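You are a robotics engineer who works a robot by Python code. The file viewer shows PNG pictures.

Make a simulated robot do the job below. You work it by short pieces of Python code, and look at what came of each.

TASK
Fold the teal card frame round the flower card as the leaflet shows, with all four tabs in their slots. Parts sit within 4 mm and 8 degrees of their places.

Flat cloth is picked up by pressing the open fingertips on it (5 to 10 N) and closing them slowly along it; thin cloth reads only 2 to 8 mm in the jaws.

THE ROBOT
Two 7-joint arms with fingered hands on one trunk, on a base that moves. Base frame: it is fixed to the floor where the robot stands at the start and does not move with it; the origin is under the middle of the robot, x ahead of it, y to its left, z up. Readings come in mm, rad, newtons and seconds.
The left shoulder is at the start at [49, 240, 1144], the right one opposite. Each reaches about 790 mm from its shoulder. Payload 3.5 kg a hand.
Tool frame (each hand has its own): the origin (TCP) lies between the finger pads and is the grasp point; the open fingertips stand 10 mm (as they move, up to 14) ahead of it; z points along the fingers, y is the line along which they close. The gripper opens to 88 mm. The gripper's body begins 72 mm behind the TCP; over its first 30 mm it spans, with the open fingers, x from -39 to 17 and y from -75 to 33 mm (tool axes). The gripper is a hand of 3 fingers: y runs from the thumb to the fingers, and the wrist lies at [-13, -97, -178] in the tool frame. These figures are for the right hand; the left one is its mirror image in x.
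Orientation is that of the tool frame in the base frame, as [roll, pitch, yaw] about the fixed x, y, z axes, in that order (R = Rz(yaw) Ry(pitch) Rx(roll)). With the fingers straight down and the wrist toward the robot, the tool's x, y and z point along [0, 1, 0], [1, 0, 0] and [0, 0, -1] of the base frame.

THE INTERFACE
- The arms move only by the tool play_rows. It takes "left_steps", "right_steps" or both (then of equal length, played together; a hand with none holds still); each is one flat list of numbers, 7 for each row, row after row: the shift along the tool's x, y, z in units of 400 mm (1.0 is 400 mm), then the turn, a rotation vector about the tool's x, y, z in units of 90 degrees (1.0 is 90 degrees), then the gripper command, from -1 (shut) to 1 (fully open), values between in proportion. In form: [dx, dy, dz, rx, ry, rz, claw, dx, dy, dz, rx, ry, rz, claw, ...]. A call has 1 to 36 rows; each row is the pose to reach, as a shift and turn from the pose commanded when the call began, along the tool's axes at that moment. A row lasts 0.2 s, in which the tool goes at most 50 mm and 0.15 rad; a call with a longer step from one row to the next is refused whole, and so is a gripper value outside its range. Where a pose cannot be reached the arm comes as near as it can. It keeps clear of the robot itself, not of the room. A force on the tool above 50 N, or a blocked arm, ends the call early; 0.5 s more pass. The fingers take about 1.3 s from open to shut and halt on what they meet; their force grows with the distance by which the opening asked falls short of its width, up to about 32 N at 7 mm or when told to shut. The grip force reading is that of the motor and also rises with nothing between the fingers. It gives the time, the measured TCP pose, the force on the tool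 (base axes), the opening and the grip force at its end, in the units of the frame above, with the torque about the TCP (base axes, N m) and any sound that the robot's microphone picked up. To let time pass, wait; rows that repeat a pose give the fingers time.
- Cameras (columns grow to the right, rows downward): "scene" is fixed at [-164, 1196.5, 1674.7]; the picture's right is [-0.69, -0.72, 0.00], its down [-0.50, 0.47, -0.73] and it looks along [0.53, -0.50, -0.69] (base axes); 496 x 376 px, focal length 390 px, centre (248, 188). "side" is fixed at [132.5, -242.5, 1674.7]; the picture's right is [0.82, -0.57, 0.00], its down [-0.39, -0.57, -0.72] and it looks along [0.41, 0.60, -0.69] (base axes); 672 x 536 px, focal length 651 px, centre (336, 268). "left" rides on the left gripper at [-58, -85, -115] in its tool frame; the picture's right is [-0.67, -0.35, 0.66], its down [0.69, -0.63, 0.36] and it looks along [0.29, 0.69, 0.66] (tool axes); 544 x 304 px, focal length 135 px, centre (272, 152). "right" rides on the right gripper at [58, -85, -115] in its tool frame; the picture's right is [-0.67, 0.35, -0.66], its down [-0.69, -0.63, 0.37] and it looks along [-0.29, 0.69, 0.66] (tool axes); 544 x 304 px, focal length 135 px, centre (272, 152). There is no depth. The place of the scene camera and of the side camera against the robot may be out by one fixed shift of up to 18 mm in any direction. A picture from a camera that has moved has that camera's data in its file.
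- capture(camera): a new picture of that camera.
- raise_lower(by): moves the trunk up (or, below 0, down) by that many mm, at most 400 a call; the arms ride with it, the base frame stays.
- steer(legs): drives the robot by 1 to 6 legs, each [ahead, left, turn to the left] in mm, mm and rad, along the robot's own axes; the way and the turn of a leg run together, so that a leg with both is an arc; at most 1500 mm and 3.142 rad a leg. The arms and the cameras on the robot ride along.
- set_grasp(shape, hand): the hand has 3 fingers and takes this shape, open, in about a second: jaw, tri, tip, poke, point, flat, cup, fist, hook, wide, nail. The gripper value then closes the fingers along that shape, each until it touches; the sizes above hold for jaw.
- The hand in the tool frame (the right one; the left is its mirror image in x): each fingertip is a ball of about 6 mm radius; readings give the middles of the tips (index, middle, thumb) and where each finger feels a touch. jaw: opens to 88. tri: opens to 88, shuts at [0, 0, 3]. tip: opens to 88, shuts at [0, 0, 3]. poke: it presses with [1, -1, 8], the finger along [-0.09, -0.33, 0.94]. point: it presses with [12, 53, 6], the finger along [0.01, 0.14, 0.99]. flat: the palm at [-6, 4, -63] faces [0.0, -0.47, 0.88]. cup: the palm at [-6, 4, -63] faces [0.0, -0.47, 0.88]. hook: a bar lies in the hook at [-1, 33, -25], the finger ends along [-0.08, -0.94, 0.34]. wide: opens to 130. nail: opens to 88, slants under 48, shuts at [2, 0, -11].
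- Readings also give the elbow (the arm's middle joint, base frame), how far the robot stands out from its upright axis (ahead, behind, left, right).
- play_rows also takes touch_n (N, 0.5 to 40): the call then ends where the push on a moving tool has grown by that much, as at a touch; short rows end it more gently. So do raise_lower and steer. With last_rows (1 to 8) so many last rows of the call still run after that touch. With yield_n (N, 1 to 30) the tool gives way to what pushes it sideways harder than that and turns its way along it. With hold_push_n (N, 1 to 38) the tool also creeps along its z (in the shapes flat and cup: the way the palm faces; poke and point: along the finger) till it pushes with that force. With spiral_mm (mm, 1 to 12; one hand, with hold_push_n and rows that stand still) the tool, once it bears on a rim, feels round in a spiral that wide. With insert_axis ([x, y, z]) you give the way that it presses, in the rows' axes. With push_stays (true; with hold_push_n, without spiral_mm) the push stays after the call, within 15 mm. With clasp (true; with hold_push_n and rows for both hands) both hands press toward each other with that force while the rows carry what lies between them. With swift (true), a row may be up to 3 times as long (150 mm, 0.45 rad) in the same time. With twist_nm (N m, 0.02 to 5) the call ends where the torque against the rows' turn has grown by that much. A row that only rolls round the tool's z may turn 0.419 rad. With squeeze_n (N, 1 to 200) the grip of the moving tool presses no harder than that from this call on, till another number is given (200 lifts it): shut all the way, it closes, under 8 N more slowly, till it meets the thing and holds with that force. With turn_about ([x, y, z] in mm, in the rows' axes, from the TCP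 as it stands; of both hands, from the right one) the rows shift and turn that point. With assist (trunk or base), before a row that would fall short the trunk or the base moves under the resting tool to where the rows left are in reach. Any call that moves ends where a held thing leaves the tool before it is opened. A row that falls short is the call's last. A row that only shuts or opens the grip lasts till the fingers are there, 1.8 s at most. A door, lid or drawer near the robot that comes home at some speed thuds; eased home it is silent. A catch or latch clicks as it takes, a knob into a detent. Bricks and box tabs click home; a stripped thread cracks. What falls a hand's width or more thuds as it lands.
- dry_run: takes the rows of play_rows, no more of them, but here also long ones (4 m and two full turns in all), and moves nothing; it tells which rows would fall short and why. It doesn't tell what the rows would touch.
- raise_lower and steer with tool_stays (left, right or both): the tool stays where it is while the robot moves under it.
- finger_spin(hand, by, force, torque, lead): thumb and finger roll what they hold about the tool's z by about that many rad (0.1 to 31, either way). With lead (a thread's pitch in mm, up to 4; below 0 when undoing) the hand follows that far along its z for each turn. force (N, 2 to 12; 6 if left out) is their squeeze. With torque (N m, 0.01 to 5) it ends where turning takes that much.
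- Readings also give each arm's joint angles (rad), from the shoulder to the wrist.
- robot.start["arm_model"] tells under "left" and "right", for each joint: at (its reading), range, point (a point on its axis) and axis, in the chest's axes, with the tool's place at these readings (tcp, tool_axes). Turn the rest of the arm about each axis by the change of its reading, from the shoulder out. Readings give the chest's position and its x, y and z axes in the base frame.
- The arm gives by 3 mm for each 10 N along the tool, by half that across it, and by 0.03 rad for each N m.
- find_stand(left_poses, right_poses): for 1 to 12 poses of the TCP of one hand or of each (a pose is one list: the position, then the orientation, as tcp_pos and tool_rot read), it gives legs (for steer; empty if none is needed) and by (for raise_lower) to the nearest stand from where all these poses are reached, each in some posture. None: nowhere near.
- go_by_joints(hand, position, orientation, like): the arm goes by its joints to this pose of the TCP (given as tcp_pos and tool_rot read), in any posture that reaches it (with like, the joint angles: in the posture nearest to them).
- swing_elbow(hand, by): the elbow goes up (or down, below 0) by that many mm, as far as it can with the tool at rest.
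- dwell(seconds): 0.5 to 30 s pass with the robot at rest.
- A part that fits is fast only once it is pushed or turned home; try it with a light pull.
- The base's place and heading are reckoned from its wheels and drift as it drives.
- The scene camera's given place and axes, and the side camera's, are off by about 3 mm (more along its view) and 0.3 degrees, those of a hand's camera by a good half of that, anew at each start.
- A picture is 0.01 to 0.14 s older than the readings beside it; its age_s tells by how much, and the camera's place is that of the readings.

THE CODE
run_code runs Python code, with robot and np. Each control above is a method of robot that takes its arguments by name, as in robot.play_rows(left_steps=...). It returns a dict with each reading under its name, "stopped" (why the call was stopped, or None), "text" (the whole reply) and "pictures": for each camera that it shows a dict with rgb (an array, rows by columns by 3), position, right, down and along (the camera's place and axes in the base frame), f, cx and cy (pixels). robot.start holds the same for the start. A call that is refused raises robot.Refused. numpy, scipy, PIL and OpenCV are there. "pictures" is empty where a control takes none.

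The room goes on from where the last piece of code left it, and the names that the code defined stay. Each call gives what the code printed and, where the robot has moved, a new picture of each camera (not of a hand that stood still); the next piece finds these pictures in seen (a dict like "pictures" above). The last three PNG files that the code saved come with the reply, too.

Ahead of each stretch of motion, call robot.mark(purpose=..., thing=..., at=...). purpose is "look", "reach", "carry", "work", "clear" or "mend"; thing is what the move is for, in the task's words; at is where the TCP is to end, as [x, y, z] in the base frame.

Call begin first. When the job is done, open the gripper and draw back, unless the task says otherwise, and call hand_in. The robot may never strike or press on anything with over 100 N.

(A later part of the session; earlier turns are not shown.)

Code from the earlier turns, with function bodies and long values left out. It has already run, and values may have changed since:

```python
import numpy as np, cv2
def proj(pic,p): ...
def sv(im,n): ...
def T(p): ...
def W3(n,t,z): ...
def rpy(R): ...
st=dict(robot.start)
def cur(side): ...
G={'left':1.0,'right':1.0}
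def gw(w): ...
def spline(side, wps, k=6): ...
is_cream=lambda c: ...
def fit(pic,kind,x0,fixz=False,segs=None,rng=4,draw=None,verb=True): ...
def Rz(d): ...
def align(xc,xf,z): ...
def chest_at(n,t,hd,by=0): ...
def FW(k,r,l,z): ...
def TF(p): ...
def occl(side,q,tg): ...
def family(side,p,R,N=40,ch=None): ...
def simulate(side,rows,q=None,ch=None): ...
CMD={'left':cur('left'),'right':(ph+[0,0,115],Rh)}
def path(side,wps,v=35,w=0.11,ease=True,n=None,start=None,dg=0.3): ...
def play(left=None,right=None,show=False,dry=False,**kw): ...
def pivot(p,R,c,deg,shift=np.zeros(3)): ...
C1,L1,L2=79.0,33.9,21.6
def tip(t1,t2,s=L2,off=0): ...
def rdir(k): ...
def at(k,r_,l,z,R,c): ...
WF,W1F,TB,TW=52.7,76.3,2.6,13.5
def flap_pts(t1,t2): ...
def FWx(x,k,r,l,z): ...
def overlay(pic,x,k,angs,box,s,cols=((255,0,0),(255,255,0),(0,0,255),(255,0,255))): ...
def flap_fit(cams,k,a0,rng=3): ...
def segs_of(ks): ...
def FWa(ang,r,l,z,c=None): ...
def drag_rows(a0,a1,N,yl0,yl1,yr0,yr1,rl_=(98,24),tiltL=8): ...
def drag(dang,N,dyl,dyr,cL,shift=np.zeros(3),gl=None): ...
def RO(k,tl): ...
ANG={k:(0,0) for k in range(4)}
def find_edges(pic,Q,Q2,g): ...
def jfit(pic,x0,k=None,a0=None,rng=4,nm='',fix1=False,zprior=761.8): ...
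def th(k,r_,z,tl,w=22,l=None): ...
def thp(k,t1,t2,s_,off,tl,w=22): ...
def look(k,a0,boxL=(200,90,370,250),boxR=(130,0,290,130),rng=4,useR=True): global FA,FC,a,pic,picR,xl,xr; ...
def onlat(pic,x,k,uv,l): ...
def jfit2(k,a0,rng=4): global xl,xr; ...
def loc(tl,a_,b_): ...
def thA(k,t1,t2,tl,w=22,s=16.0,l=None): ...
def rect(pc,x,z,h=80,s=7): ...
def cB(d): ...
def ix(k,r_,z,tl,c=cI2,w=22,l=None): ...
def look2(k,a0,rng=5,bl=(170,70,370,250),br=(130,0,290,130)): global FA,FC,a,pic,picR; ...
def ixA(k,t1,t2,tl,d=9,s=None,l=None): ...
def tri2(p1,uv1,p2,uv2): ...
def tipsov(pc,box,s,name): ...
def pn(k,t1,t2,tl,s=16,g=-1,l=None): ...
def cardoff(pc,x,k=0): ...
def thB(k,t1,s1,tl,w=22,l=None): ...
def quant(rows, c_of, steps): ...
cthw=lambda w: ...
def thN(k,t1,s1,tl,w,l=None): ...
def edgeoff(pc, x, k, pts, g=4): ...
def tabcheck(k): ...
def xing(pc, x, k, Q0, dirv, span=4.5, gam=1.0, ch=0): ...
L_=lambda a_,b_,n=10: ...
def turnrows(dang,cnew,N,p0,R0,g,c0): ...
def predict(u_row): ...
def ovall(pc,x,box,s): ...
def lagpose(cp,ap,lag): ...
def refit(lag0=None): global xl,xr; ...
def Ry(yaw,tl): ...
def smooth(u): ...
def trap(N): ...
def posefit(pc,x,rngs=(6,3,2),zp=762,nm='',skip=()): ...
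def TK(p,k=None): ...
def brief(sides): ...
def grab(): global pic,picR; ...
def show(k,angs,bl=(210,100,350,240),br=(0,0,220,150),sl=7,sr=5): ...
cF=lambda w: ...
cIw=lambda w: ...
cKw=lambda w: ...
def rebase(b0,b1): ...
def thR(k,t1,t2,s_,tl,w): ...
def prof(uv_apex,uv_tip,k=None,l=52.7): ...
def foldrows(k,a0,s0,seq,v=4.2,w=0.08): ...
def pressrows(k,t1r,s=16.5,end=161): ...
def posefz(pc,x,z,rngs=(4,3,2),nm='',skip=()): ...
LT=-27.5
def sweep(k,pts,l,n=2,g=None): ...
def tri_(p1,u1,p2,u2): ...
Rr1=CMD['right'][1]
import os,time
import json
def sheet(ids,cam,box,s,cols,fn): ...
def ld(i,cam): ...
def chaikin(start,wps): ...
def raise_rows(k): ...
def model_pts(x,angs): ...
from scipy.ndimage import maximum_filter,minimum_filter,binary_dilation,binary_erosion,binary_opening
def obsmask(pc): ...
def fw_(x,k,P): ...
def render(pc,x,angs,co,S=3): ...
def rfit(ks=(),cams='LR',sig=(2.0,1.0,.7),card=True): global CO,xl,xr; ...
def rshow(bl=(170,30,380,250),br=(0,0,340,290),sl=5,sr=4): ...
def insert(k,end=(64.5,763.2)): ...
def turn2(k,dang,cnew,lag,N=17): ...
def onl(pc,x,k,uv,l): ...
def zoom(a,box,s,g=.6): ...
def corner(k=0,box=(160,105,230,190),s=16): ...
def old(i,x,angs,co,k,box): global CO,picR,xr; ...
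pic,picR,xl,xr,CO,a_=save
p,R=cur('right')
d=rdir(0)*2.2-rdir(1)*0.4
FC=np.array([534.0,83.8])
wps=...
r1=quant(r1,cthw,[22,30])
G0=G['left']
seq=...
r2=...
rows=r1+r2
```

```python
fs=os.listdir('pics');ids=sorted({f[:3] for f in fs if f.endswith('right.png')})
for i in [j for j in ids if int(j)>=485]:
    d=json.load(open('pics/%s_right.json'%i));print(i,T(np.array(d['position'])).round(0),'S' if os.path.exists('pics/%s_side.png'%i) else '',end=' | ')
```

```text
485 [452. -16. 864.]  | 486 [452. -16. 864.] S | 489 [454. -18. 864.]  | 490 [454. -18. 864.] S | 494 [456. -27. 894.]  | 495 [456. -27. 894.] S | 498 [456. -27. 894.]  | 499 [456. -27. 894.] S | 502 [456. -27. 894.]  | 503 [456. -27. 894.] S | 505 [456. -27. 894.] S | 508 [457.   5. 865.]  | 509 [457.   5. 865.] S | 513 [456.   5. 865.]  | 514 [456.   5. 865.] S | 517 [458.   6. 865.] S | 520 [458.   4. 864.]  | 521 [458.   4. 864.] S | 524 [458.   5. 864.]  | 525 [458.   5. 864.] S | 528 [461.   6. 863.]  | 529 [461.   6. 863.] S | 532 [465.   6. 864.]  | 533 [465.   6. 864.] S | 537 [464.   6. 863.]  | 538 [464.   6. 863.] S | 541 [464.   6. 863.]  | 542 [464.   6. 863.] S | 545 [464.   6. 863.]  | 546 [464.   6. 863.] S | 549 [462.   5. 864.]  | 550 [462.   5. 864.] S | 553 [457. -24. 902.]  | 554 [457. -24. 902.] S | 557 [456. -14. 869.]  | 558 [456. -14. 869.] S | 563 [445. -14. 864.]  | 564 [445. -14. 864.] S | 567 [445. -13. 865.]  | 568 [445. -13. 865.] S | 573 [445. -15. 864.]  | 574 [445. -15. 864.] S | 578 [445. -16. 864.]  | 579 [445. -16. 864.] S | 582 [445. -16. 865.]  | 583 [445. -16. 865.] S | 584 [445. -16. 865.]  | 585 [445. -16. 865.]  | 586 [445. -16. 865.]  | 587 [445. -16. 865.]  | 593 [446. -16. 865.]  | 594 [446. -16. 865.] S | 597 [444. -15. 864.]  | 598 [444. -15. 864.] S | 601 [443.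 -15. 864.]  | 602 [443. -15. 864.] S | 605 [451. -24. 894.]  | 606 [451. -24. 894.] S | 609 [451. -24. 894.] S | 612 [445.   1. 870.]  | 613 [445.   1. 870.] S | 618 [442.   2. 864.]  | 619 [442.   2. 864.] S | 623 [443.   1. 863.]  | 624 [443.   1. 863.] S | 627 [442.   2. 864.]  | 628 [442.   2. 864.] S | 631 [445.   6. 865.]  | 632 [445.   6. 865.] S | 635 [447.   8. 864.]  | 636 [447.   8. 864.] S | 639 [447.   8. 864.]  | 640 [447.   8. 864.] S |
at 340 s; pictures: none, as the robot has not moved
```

```python
def t2of(t1,r_=55.9):
    a=tip(t1,0,0);return 270-t1+np.degrees(np.arcsin(np.clip((r_-a[0])/(L2+TB),-1,1)))
def hfit(pc,x,angs,co,ks,free=(),sig=(2,1,.7)):
    t,val=obsmask(pc);v=np.r_[x,co,[134.5]*len(ks),np.ravel([angs[k] for k in free])].astype(float);v0=v.copy();h=np.r_[[.4]*7,[1.]*(len(v)-7)]
    def un(v):
        an=dict(angs)
        for i,k in enumerate(ks): an[k]=(v[7+i],t2of(v[7+i]))
        for i,k in enumerate(free): an[k]=tuple(v[7+len(ks)+2*i:9+len(ks)+2*i])
        return an
    for sg in sig:
        for it in range(4):
            m=render(pc,v[:4],un(v),v[4:7]);b=(maximum_filter(m,int(4*sg+3))-minimum_filter(m,int(4*sg+3))>.3)&val
            def res(v): return np.r_[cv2.GaussianBlur((cv2.GaussianBlur(render(pc,v[:4],un(v),v[4:7],4),(0,0),.8)-t)*val,(0,0),sg)[b],(v-v0)*.02]
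            r0=res(v);J=np.stack([(res(v+np.eye(len(v))[i]*h[i])-res(v-np.eye(len(v))[i]*h[i]))/(2*h[i]) for i in range(len(v))],1)
            w=1/np.sqrt(1+(r0/.2)**2);v=v-np.linalg.lstsq(J*w[:,None],r0*w,rcond=None)[0]
    return v,r0.std()
cl=(135,137)
series=[('508',253,[537,75.9,-94.9,760],{0:(110,116),1:(0,0),2:cl,3:(0,0)},[-1.2,-1,.4],(2,),(0,)),
('520',262,[541.5,77.5,-94,760],{0:(107.6,116.6),1:(0,0),2:cl,3:(29,97)},[0,-3.7,.6],(2,),(0,3)),
('532',270,[545.2,81.6,-93.6,760.5],{0:(106,117),1:(0,0),2:cl,3:(22,160)},[-1.6,2,.1],(2,),(0,3)),
('541',277,[544.3,80.5,-93.85,760],{0:(106.5,116.3),1:(0,0),2:cl,3:(119.3,119.6)},[-3.1,2.6,0],(2,),(0,3)),
('557',291,[539.4,78.8,-191.35,760.6],{0:(107.3,117.4),1:(0,0),2:cl,3:cl},[-3,.8,-.4],(2,3),(0,)),
('563',294,[540.3,78.3,-191.45,760.5],{0:(121.6,118),1:(0,0),2:cl,3:cl},[-2.1,.7,-.4],(2,3),(0,)),
('582',304,[543.4,78,-192,761],{0:(131,134),1:(0,0),2:cl,3:cl},[-2.5,2,-.3],(2,3,0),()),
('601',309,[539.7,80.7,-189.9,761],{0:cl,1:(0,0),2:cl,3:cl},[-3.6,1.1,-.2],(2,3,0),()),
('612',318,[531.4,83.1,78.7,760.2],{0:cl,1:(0,0),2:cl,3:cl},[-3.5,.6,0],(2,3,0),()),
('618',324,[531.6,81.6,78.75,759.6],{0:cl,1:(65.7,8.2),2:cl,3:cl},[-3,1,0],(2,3,0),(1,)),
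('623',328,[534.6,82.6,79.07,759.5],{0:cl,1:(33,96),2:cl,3:cl},[-2.85,.9,.4],(2,3,0),(1,)),
('627',332,[533.3,83.4,79,760.6],{0:cl,1:(30,158),2:cl,3:cl},[-3.4,.5,.2],(2,3,0),(1,)),
('631',334,[534.4,83.7,79.5,760.6],{0:cl,1:(29.6,158),2:cl,3:cl},[-2.4,.7,0],(2,3,0),(1,)),
('635',336,[535.6,82.8,79.45,760.7],{0:cl,1:(28,158),2:cl,3:cl},[.5,-.3,-.6],(2,3,0),(1,)),
('639',340,[535.6,82.8,79.45,760.7],{0:cl,1:(117,121),2:cl,3:(108,117)},[.5,-.3,-.6],(2,0),(1,3))]
for i,t_,x,an,co,ks,fr in series:
    v,e=hfit(ld(i,'right'),x,an,co,ks,fr);print(i,t_,'z',v[3].round(1),'card',v[4:7].round(1),dict(zip(ks,v[7:].round(1).tolist())),round(e,3))
```

```text
508 253 z 761.2 card [-1.8 -0.7  0.3] {2: 136.0} 0.156
520 262 z 759.8 card [-0.4 -3.7  0.7] {2: 134.8} 0.132
532 270 z 760.7 card [-1.7  2.   0.2] {2: 135.4} 0.111
541 277 z 759.5 card [-3.   3.1  0.2] {2: 134.5} 0.157
557 291 z 760.7 card [-3.1  0.8 -0.4] {2: 136.9, 3: 137.0} 0.115
563 294 z 760.7 card [-2.4  0.8 -0.6] {2: 137.0, 3: 136.9} 0.1
582 304 z 761.0 card [-2.6  1.9 -0.4] {2: 136.9, 3: 136.9, 0: 130.7} 0.098
601 309 z 761.2 card [-3.9  1.1 -0.4] {2: 136.7, 3: 136.6, 0: 133.0} 0.094
612 318 z 760.5 card [-3.6  0.6  0.1] {2: 131.8, 3: 135.9, 0: 136.8} 0.111
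618 324 z 760.7 card [-3.9  0.2 -0.1] {2: 131.1, 3: 135.9, 0: 137.2} 0.099
623 328 z 759.9 card [-3.3  0.8  0.3] {2: 132.1, 3: 135.9, 0: 136.9} 0.091
627 332 z 760.7 card [-3.3  0.7  0.2] {2: 131.9, 3: 135.9, 0: 136.7} 0.154
631 334 z 761.5 card [-2.8  0.8 -0.1] {2: 131.3, 3: 136.9, 0: 137.5} 0.11
635 336 z 761.3 card [ 0.4 -0.2 -0.5] {2: 132.0, 3: 136.2, 0: 136.9} 0.084
639 340 z 760.2 card [ 0.7 -3.2  4.3] {2: 133.6, 0: 135.5} 0.1
at 340 s; pictures: none, as the robot has not moved
```

```python
ANG[3]=(108,117);ANG[1]=(118,120);ANG[0]=(136,137);ANG[2]=(134.5,138);CO=np.array([.5,-.3,-.6]);xl=np.array([534.1,83.9,79.4,761.7]);xr=np.array([535.6,82.8,79.4,760.6])
rfit((1,3));rshow()
for s_ in [(124,21,9.5,17.5),(126.5,21.8,11,13.5),(129,22.6,12.5,10.2),(131,23.3,14,10.2)]: print(TK(thN(1,*s_)[0][0]).round(1))
```

```text
L [535.18  84.46  79.24 761.19] R [536.18  83.03  79.31 760.06] card [ 1.18  2.27 -1.26] {1: (116.8, 121.9), 3: (107.2, 122.9)} rms 0.088
[ 58.2 -27.5 772.2]
[ 59.  -27.5 772.4]
[ 59.5 -27.5 772.7]
[ 58.6 -27.5 772.6]
at 340 s; pictures: a.png, b.png
```

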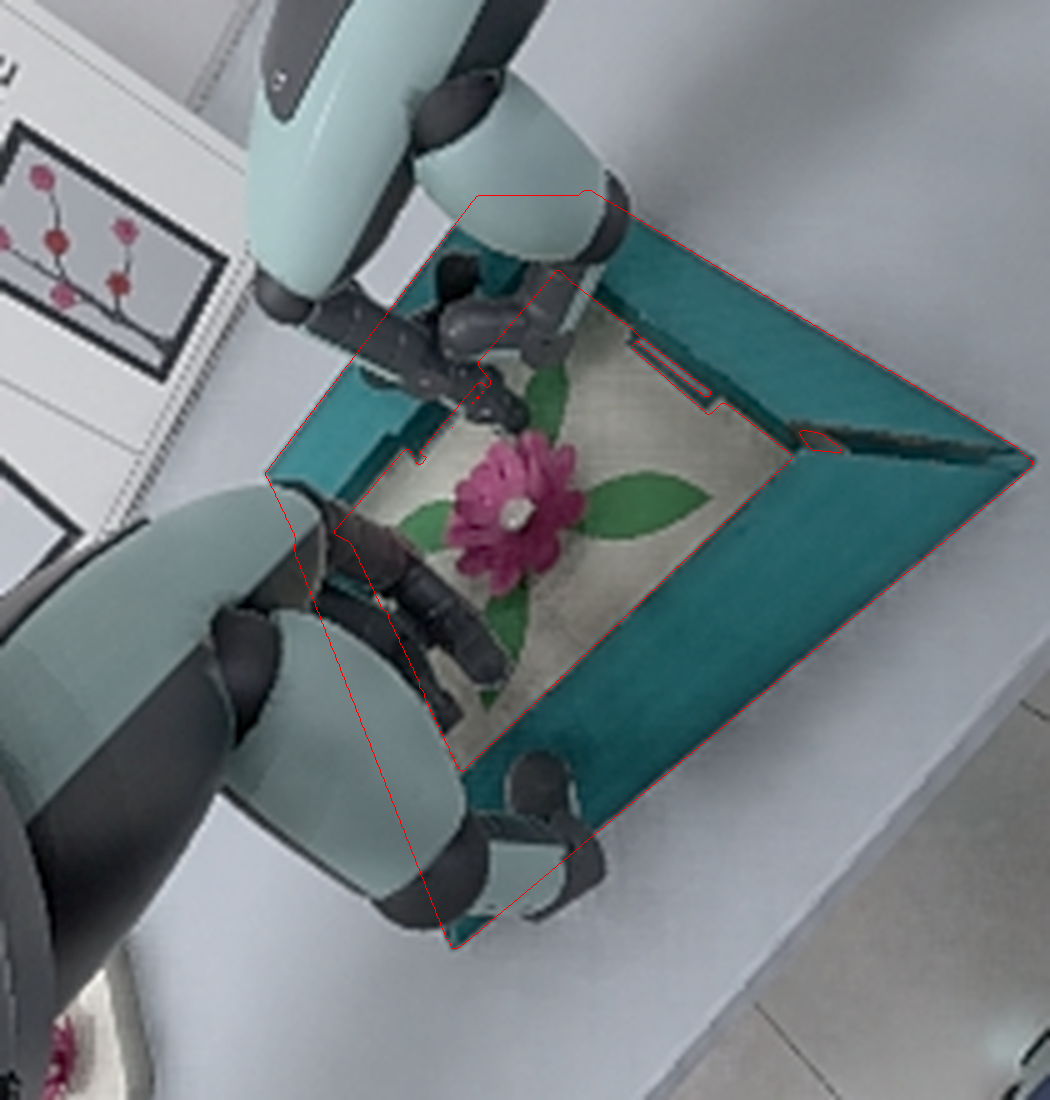

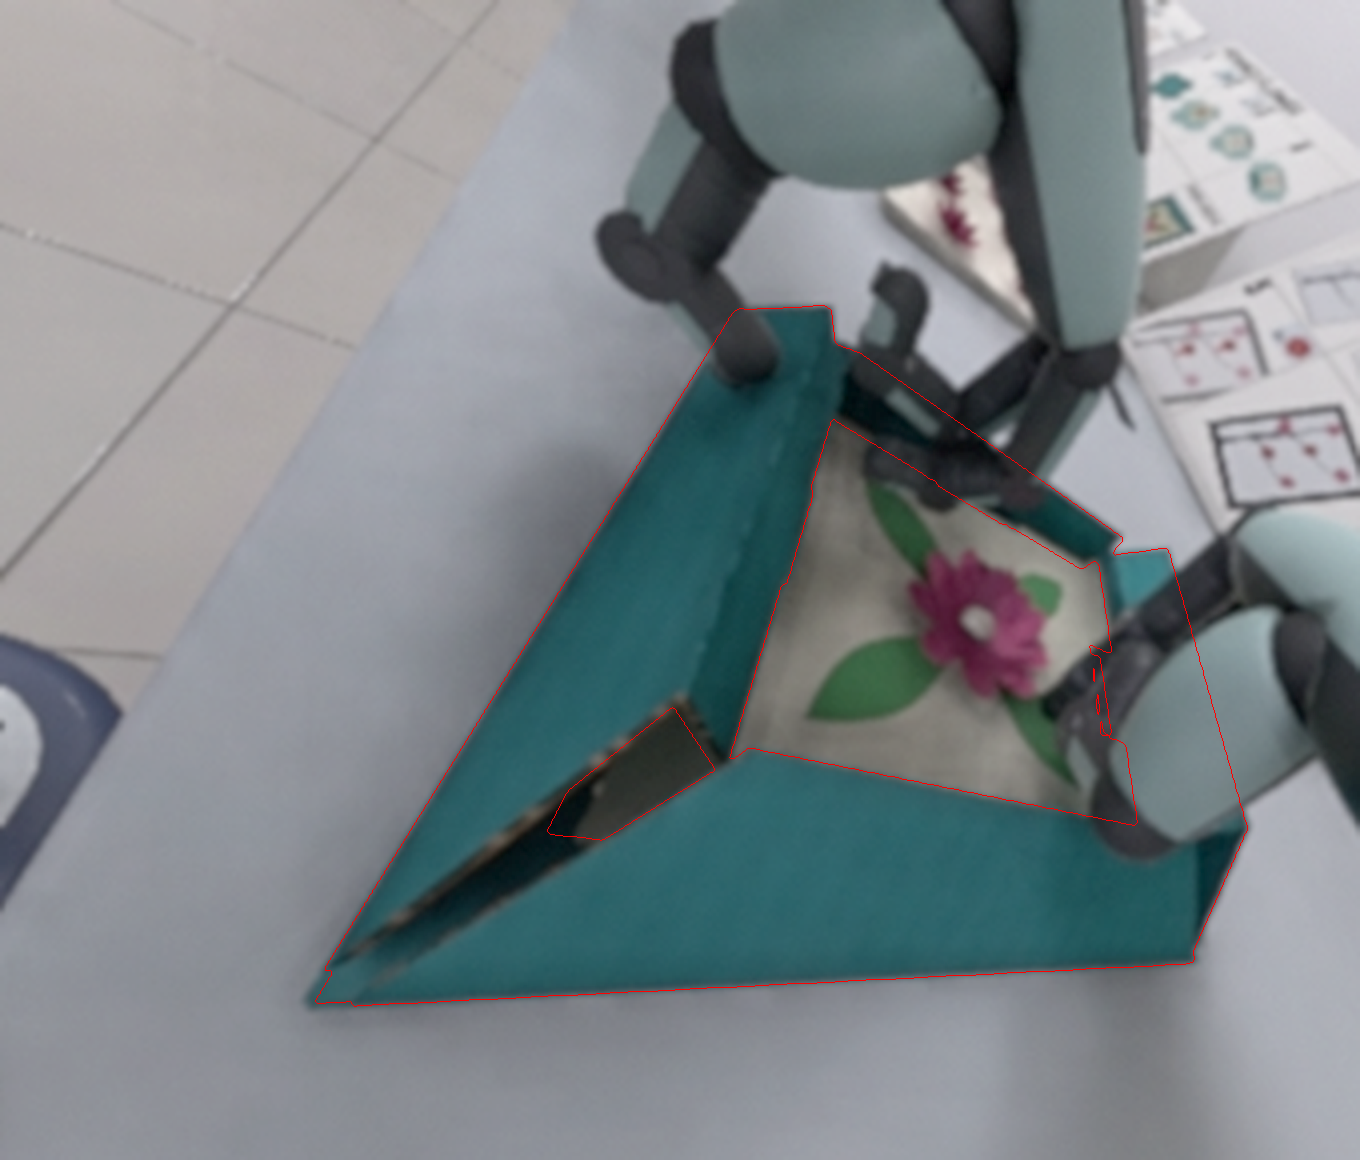

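```python
import inspect
grab()
sv(zoom(pic['rgb'],(150,40,400,240),4),'a.png')
sv(zoom(picR['rgb'],(120,40,400,260),4),'b.png')
s_=robot.capture(camera='side')['pictures']['side']
c=proj(s_,np.array([W3(FC[0],FC[1],765)]))[0];print(c)
sv(zoom(s_['rgb'],(int(c[0])-80,int(c[1])-70,int(c[0])+80,int(c[1])+70),6),'c.png')
```

```text
[318.14 406.56]
at 340 s; pictures: a.png, b.png, c.png
```

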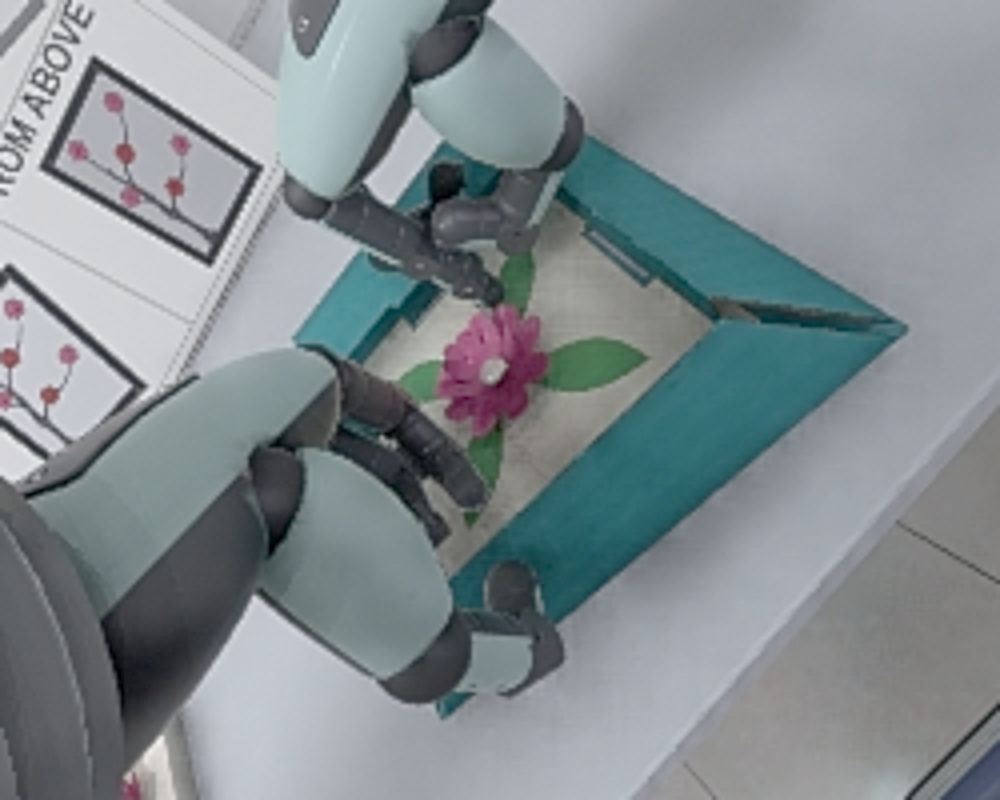

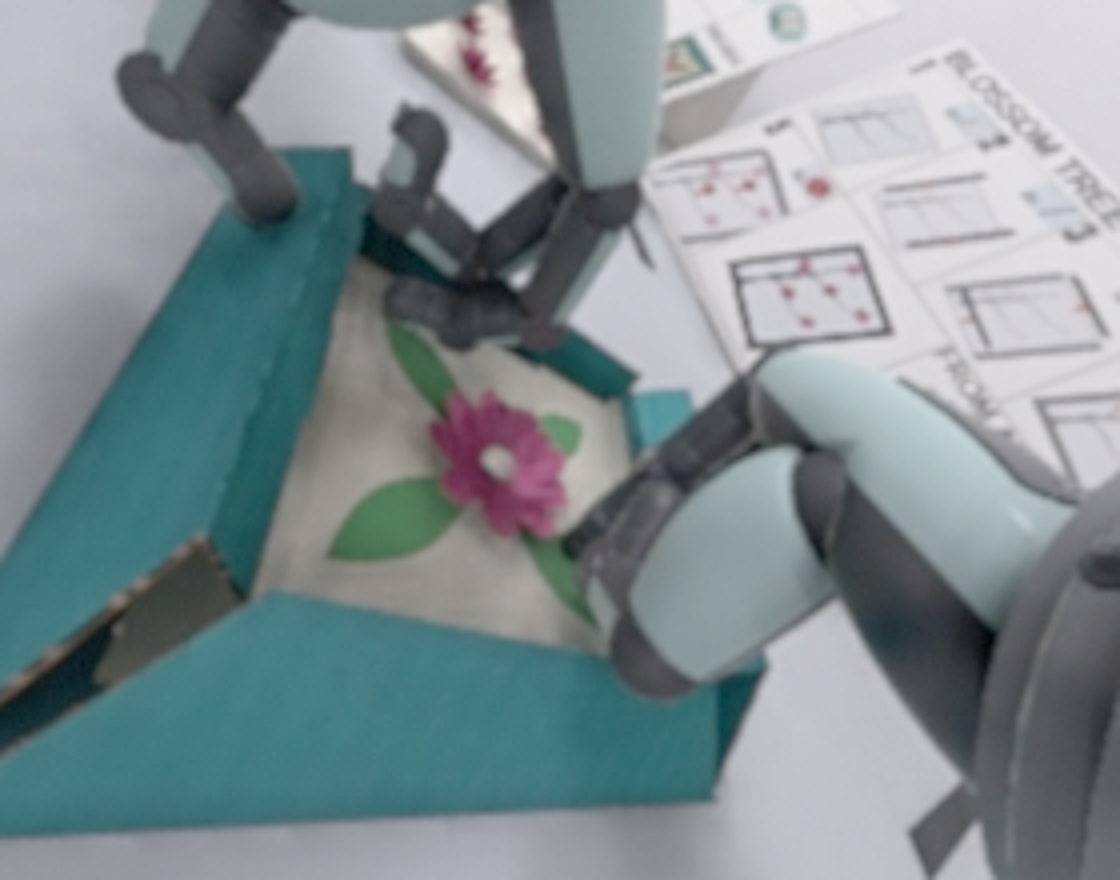

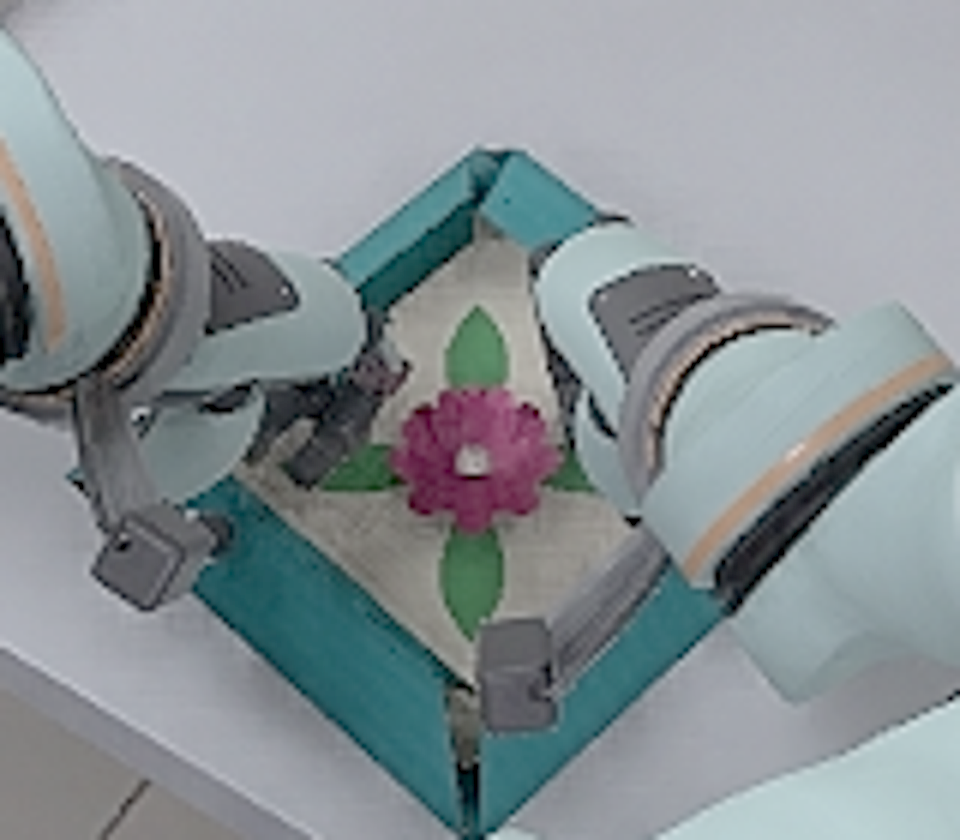

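```python
FC=np.array([534.4,84.0]);FA=79.3
print(TK(CMD['left'][0]).round(1))
rows=insert(1)
for p,R,g in rows: print(TK(p).round(1),round((g+1)*44,1), 'idx',TK(p+R@np.array([-1.5,((g+1)*44+12.3)/2,-11.7])).round(1),'th',TK(p+R@np.array([-1.5,-((g+1)*44+12.3)/2,-11.7])).round(1))
for a in [(117,122),(124,125),(129,130),(131,135),(133,137),(135.5,137)]:
    print(a,tip(*a,0).round(1),tip(*a).round(1),tip(*a,L2+4).round(1))
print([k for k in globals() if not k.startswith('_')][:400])
```

```text
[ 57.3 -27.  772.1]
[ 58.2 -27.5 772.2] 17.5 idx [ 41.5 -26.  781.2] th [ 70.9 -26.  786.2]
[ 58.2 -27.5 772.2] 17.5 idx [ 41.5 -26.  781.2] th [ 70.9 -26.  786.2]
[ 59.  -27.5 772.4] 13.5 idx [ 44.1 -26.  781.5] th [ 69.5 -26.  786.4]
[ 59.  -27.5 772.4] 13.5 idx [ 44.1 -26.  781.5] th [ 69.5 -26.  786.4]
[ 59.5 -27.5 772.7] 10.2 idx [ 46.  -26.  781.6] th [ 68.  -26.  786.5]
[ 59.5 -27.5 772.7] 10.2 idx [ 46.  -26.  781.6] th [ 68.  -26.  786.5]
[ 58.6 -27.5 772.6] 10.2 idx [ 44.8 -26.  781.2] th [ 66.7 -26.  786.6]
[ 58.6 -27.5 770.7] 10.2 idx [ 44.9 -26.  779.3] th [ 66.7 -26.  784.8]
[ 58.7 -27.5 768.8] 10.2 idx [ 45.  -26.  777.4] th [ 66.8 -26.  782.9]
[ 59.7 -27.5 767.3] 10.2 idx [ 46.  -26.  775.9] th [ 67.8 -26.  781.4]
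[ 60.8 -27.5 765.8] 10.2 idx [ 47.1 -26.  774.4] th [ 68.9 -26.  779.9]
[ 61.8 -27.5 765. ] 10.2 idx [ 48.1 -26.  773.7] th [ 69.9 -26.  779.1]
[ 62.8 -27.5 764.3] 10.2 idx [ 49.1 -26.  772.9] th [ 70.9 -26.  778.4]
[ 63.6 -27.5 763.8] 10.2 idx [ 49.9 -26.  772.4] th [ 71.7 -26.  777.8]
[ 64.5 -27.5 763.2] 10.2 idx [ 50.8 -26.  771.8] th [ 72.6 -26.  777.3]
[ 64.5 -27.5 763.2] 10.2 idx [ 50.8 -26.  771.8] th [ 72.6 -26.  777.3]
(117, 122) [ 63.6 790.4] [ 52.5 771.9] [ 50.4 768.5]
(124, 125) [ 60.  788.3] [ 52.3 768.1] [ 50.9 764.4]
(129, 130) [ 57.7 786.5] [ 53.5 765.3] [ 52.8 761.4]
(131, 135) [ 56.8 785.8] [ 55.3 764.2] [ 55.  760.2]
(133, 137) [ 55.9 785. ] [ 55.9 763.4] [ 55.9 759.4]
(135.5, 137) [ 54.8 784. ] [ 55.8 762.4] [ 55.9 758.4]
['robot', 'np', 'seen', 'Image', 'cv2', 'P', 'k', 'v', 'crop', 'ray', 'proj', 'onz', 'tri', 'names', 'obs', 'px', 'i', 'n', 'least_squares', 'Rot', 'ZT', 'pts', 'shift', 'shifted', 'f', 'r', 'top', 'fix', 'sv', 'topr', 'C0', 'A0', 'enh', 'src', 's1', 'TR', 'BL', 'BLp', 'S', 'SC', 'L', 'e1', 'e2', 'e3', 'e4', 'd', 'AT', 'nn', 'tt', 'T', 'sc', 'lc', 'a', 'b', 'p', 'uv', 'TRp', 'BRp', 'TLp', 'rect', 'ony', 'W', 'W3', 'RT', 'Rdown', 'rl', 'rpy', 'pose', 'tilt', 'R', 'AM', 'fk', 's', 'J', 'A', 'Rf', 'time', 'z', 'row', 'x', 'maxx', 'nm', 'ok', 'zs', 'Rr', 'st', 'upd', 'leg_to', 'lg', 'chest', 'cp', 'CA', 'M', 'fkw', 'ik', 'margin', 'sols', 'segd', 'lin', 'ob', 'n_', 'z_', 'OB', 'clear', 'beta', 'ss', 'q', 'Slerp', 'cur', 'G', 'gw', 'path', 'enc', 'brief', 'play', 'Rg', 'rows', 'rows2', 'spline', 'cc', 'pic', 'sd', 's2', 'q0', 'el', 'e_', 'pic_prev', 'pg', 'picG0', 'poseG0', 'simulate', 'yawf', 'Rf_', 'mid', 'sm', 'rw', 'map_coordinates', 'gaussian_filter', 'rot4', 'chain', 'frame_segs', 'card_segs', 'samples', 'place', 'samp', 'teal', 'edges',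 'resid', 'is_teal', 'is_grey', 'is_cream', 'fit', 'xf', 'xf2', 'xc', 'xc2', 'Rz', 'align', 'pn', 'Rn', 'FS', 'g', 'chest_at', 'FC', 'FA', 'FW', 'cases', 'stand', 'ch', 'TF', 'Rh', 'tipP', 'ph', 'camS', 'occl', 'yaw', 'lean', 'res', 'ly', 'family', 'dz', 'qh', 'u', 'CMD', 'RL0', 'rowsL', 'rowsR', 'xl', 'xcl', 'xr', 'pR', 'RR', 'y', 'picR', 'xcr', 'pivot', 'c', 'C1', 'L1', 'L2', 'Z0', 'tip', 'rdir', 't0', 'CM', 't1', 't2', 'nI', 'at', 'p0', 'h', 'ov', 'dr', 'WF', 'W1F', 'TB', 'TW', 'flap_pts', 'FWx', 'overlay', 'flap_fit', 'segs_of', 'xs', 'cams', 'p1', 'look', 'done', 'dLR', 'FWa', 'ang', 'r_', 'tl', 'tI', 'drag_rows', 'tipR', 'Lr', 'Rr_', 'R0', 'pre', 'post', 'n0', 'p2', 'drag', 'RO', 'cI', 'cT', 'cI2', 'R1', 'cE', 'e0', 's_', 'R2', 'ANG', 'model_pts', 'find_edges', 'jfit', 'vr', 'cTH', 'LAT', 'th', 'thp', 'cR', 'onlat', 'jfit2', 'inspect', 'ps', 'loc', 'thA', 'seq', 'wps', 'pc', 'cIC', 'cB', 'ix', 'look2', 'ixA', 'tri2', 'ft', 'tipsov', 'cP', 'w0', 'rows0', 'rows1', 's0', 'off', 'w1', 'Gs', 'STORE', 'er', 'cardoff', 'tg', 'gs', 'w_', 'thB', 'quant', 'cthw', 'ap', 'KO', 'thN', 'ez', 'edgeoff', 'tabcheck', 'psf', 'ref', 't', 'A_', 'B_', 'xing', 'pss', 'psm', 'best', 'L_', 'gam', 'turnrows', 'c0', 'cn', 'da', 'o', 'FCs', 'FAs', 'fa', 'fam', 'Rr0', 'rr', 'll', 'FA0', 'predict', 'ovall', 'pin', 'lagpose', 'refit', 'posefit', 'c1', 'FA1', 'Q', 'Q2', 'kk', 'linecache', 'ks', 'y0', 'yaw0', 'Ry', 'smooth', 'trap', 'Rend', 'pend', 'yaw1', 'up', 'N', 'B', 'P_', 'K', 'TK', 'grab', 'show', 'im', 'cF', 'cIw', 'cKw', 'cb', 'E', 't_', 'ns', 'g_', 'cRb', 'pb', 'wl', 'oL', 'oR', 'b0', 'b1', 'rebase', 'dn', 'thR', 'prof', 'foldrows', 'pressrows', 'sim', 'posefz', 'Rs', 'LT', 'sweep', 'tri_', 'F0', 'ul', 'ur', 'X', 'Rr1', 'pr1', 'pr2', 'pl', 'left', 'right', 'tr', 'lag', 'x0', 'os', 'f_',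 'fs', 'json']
at 340 s; pictures: none, as the robot has not moved
```

```python
brief(['left','right'])
robot.mark(purpose='work',thing='near flap of the teal card frame: tab into its slot',at=FW(1,64,LT,762).round(1).tolist())
rows=insert(1)[:7]
C0_=CMD['left'];CMD['left']=rows[-1][:2]
rows+=sweep(1,[(60.3,771.3),(62.6,768.3),(63.2,766.3)],LT,n=2,g=gw(10.2));CMD['left']=C0_
st.pop('heard',None)
r=play(left=rows,squeeze_n=6)
print(r.get('heard'),r['stopped'])
brief(['left','right'])
grab();sv(zoom(pic['rgb'],(150,40,400,240),4),'a.png');sv(zoom(picR['rgb'],(120,40,400,260),4),'b.png')
```

```text
left TK [ 59.1 -26.1 772.5] dev [1.8 0.9 0.4] F [1.1 0.1 0.3] Fm  w 21.3 gf 0.1 elb [343. 420. 920.] q [0.744, 0.387, -1.063, 1.951, 0.895, -1.96, 1.782]
   tips [[-2.2, 16.8, -9.9], [7.1, -3.0, -39.9], [-2.3, -18.3, -10.6]] -> idx [ 41.1 -24.  780. ] th [ 75.8 -23.8 785.5]
right TK [-26.4  19.6 769.6] dev [-0.2 -1.6  2.1] F [-0.8  0.7  7. ] Fm  w 0.0 gf 0.0 elb [ 440. -253. 1126.] q [1.473, 0.846, -1.997, 1.864, -0.112, -0.483, 1.955]
   tips [[1.3, 2.5, 2.7], [-8.4, -2.4, -39.4], [4.7, -2.2, -35.3]] -> idx [-26.6  16.3 767.5] th [-17.9  26.2 803.6]
t 343.1 stopped: None {'left_touch': [[1.3, 8.0, -5.1], [8.2, 1.3, -20.2], [0.5, -7.9, -4.0]], 'right_still pressing with': 6.5, 'right_touch': [[3.4, 4.8, 8.0], None, None], "left joints allow a turn about the tool's z of": [3.665, -0.698]}
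left TK [ 63.  -25.7 768.2] dev [-0.2  1.8  1.9] F [-0.  -0.6  2.4] Fm  w 11.7 gf 0.1 elb [348. 416. 922.] q [0.766, 0.375, -1.042, 1.906, 1.028, -2.002, 1.782]
   tips [[-2.7, 12.1, -9.7], [7.1, -3.0, -39.9], [-1.7, -12.2, -11.2]] -> idx [ 48.9 -23.  774.7] th [ 72.1 -23.9 782. ]
   left touch at [[54.0, -27.0, 771.2], [56.9, -33.9, 787.5], [69.7, -26.1, 774.0]]
   right touch at [[-26.2, 12.4, 762.8], '-', '-']
None None
left TK [ 63.  -25.7 768.2] dev [-0.2  1.8  1.9] F [-0.  -0.6  2.4] Fm  w 11.7 gf 0.1 elb [348. 416. 922.] q [0.766, 0.375, -1.042, 1.906, 1.028, -2.002, 1.782]
   tips [[-2.7, 12.1, -9.7], [7.1, -3.0, -39.9], [-1.7, -12.2, -11.2]] -> idx [ 48.9 -23.  774.7] th [ 72.1 -23.9 782. ]
right TK [-26.4  19.6 769.6] dev [-0.2 -1.6  2.1] F [0.7 0.6 6.3] Fm  w 0.0 gf 0.0 elb [ 440. -253. 1126.] q [1.471, 0.845, -1.997, 1.864, -0.113, -0.483, 1.955]
   tips [[1.3, 2.5, 2.7], [-8.4, -2.4, -39.4], [4.7, -2.2, -35.3]] -> idx [-26.6  16.3 767.5] th [-17.9  26.2 803.6]
at 343 s; pictures: scene, left, side, a.png, b.png
```

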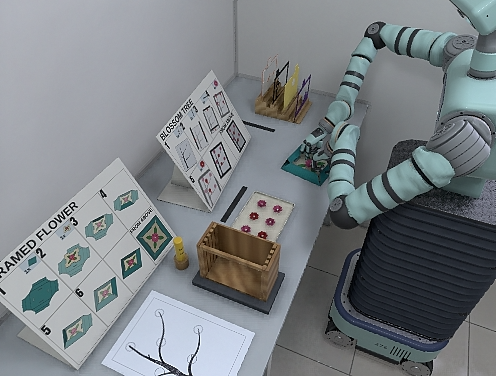

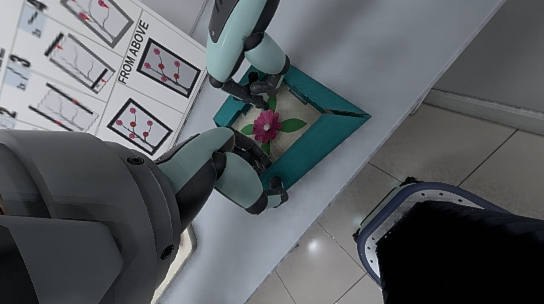

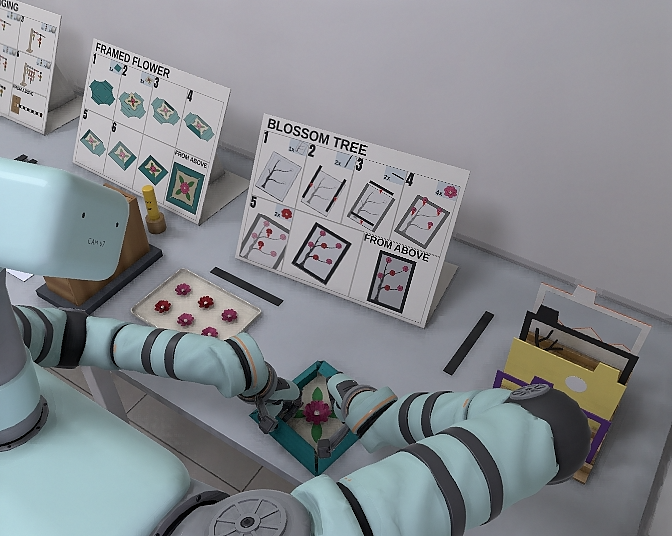

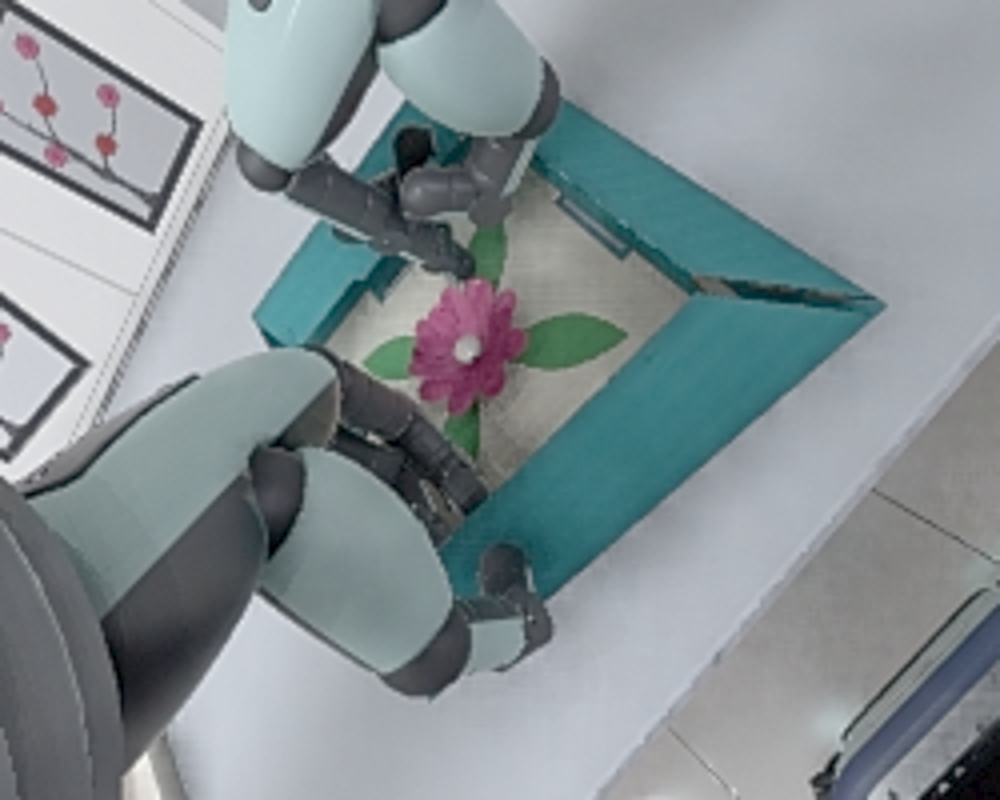

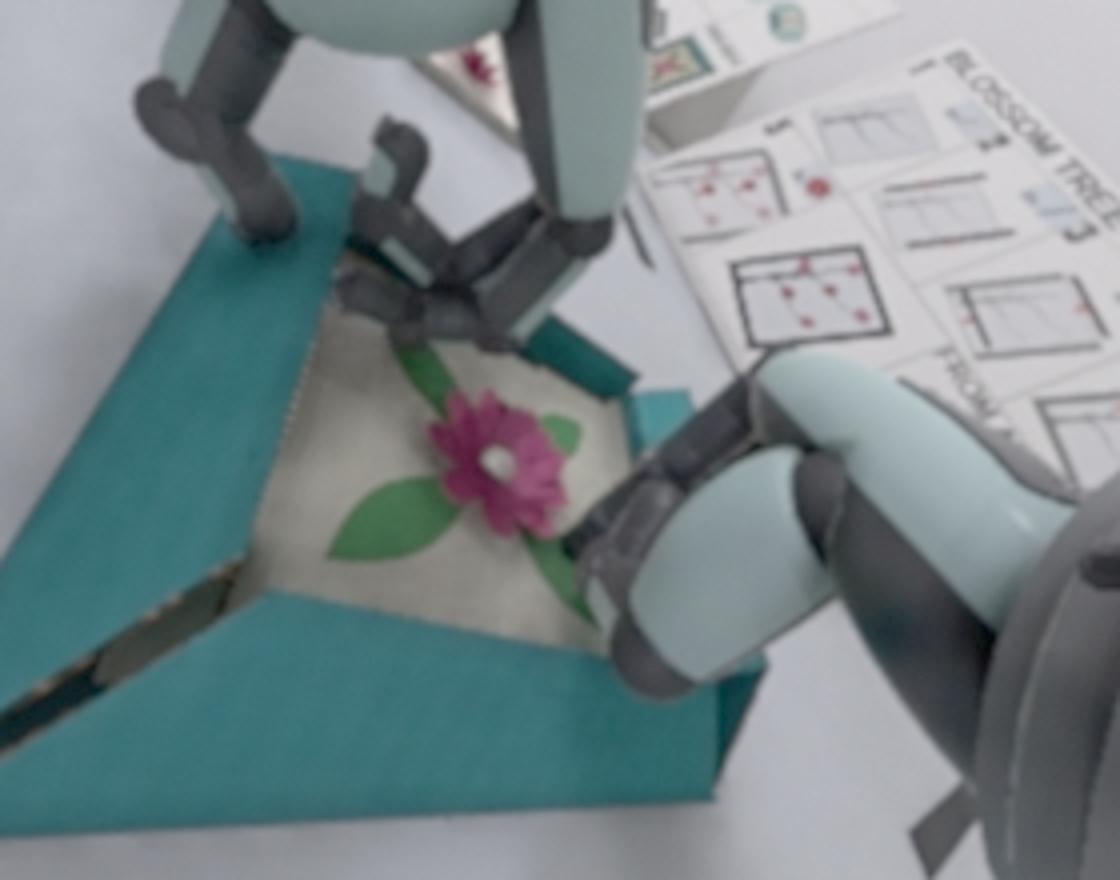

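```python
corner(1,(155,165,215,215),16)
out=rfit([1,3])
print(out,xl,xr,CO,ANG)
```

```text
L [534.3   84.52  79.4  761.41] R [536.17  83.03  79.3  760.14] card [ 0.91  1.96 -1.38] {1: (126.6, 131.2), 3: (107.0, 122.6)} rms 0.082
None [534.3   84.52  79.4  761.41] [536.17  83.03  79.3  760.14] [ 0.91  1.96 -1.38] {0: (136, 137), 1: (np.float64(126.6), np.float64(131.2)), 2: (134.5, 138), 3: (np.float64(107.0), np.float64(122.6))}
at 343 s; pictures: c.png
```

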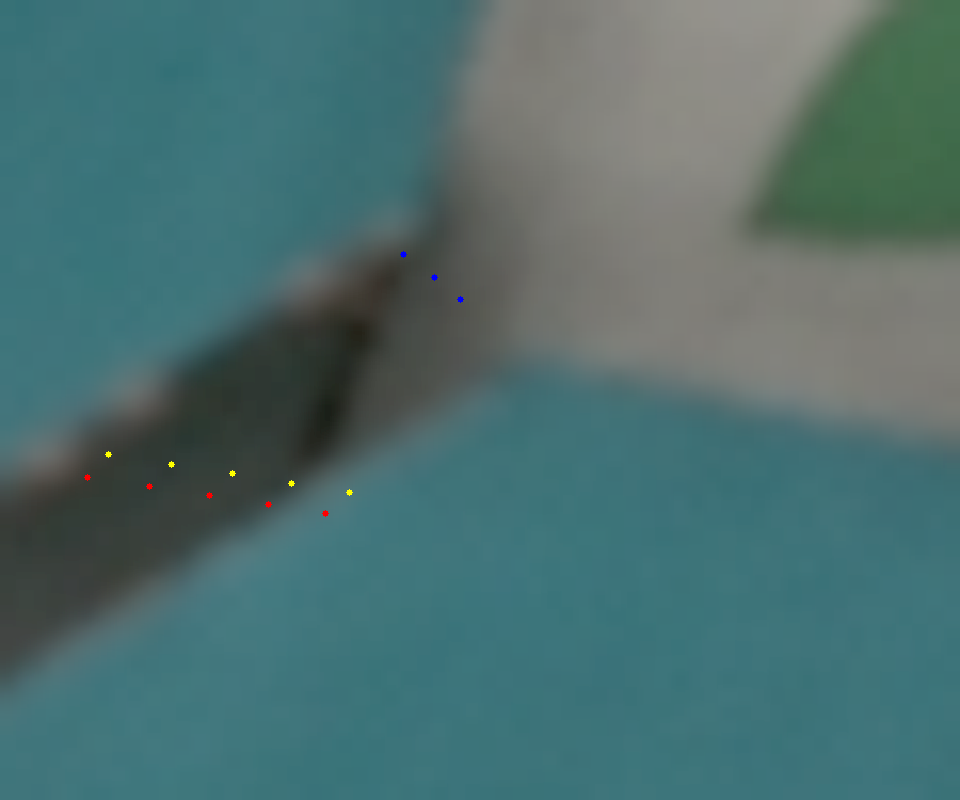

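```python
rows=sweep(1,[(64.2,765.0),(64.6,763.4)],LT,n=2);rows+=rows[-1:]
st.pop('heard',None)
r=play(left=rows,squeeze_n=6)
print(r.get('heard'),r['stopped'])
grab();sv(zoom(pic['rgb'],(150,40,400,240),4),'a.png');sv(zoom(picR['rgb'],(120,40,400,260),4),'b.png');corner(1,(155,165,215,215),16)
```

```text
t 344.2 stopped: None {'left_touch': [[-1.7, 6.7, -8.4], [8.1, 2.1, -20.3], [1.7, -7.3, -5.1]], 'right_still pressing with': 6.5, 'right_touch': [[3.3, 4.9, 8.4], None, None], "left joints allow a turn about the tool's z of": [3.665, -0.698]}
left TK [ 64.  -27.5 765.7] dev [-0.6  0.   2.3] F [-2.4 -0.4  5.1] Fm  w 10.6 gf 0.1 elb [348. 416. 922.] q [0.764, 0.375, -1.044, 1.902, 1.023, -1.995, 1.778]
   tips [[-1.2, 11.5, -9.4], [8.0, -2.9, -40.0], [-2.5, -12.4, -11.5]] -> idx [ 50.5 -26.3 772. ] th [ 73.2 -24.9 779.9]
   left touch at [[55.4, -25.8, 772.2], [57.0, -35.6, 784.9], [69.8, -29.2, 772.4]]
   right touch at [[-26.2, 12.3, 762.4], '-', '-']
None None
at 344 s; pictures: scene, side, a.png, b.png, c.png
```

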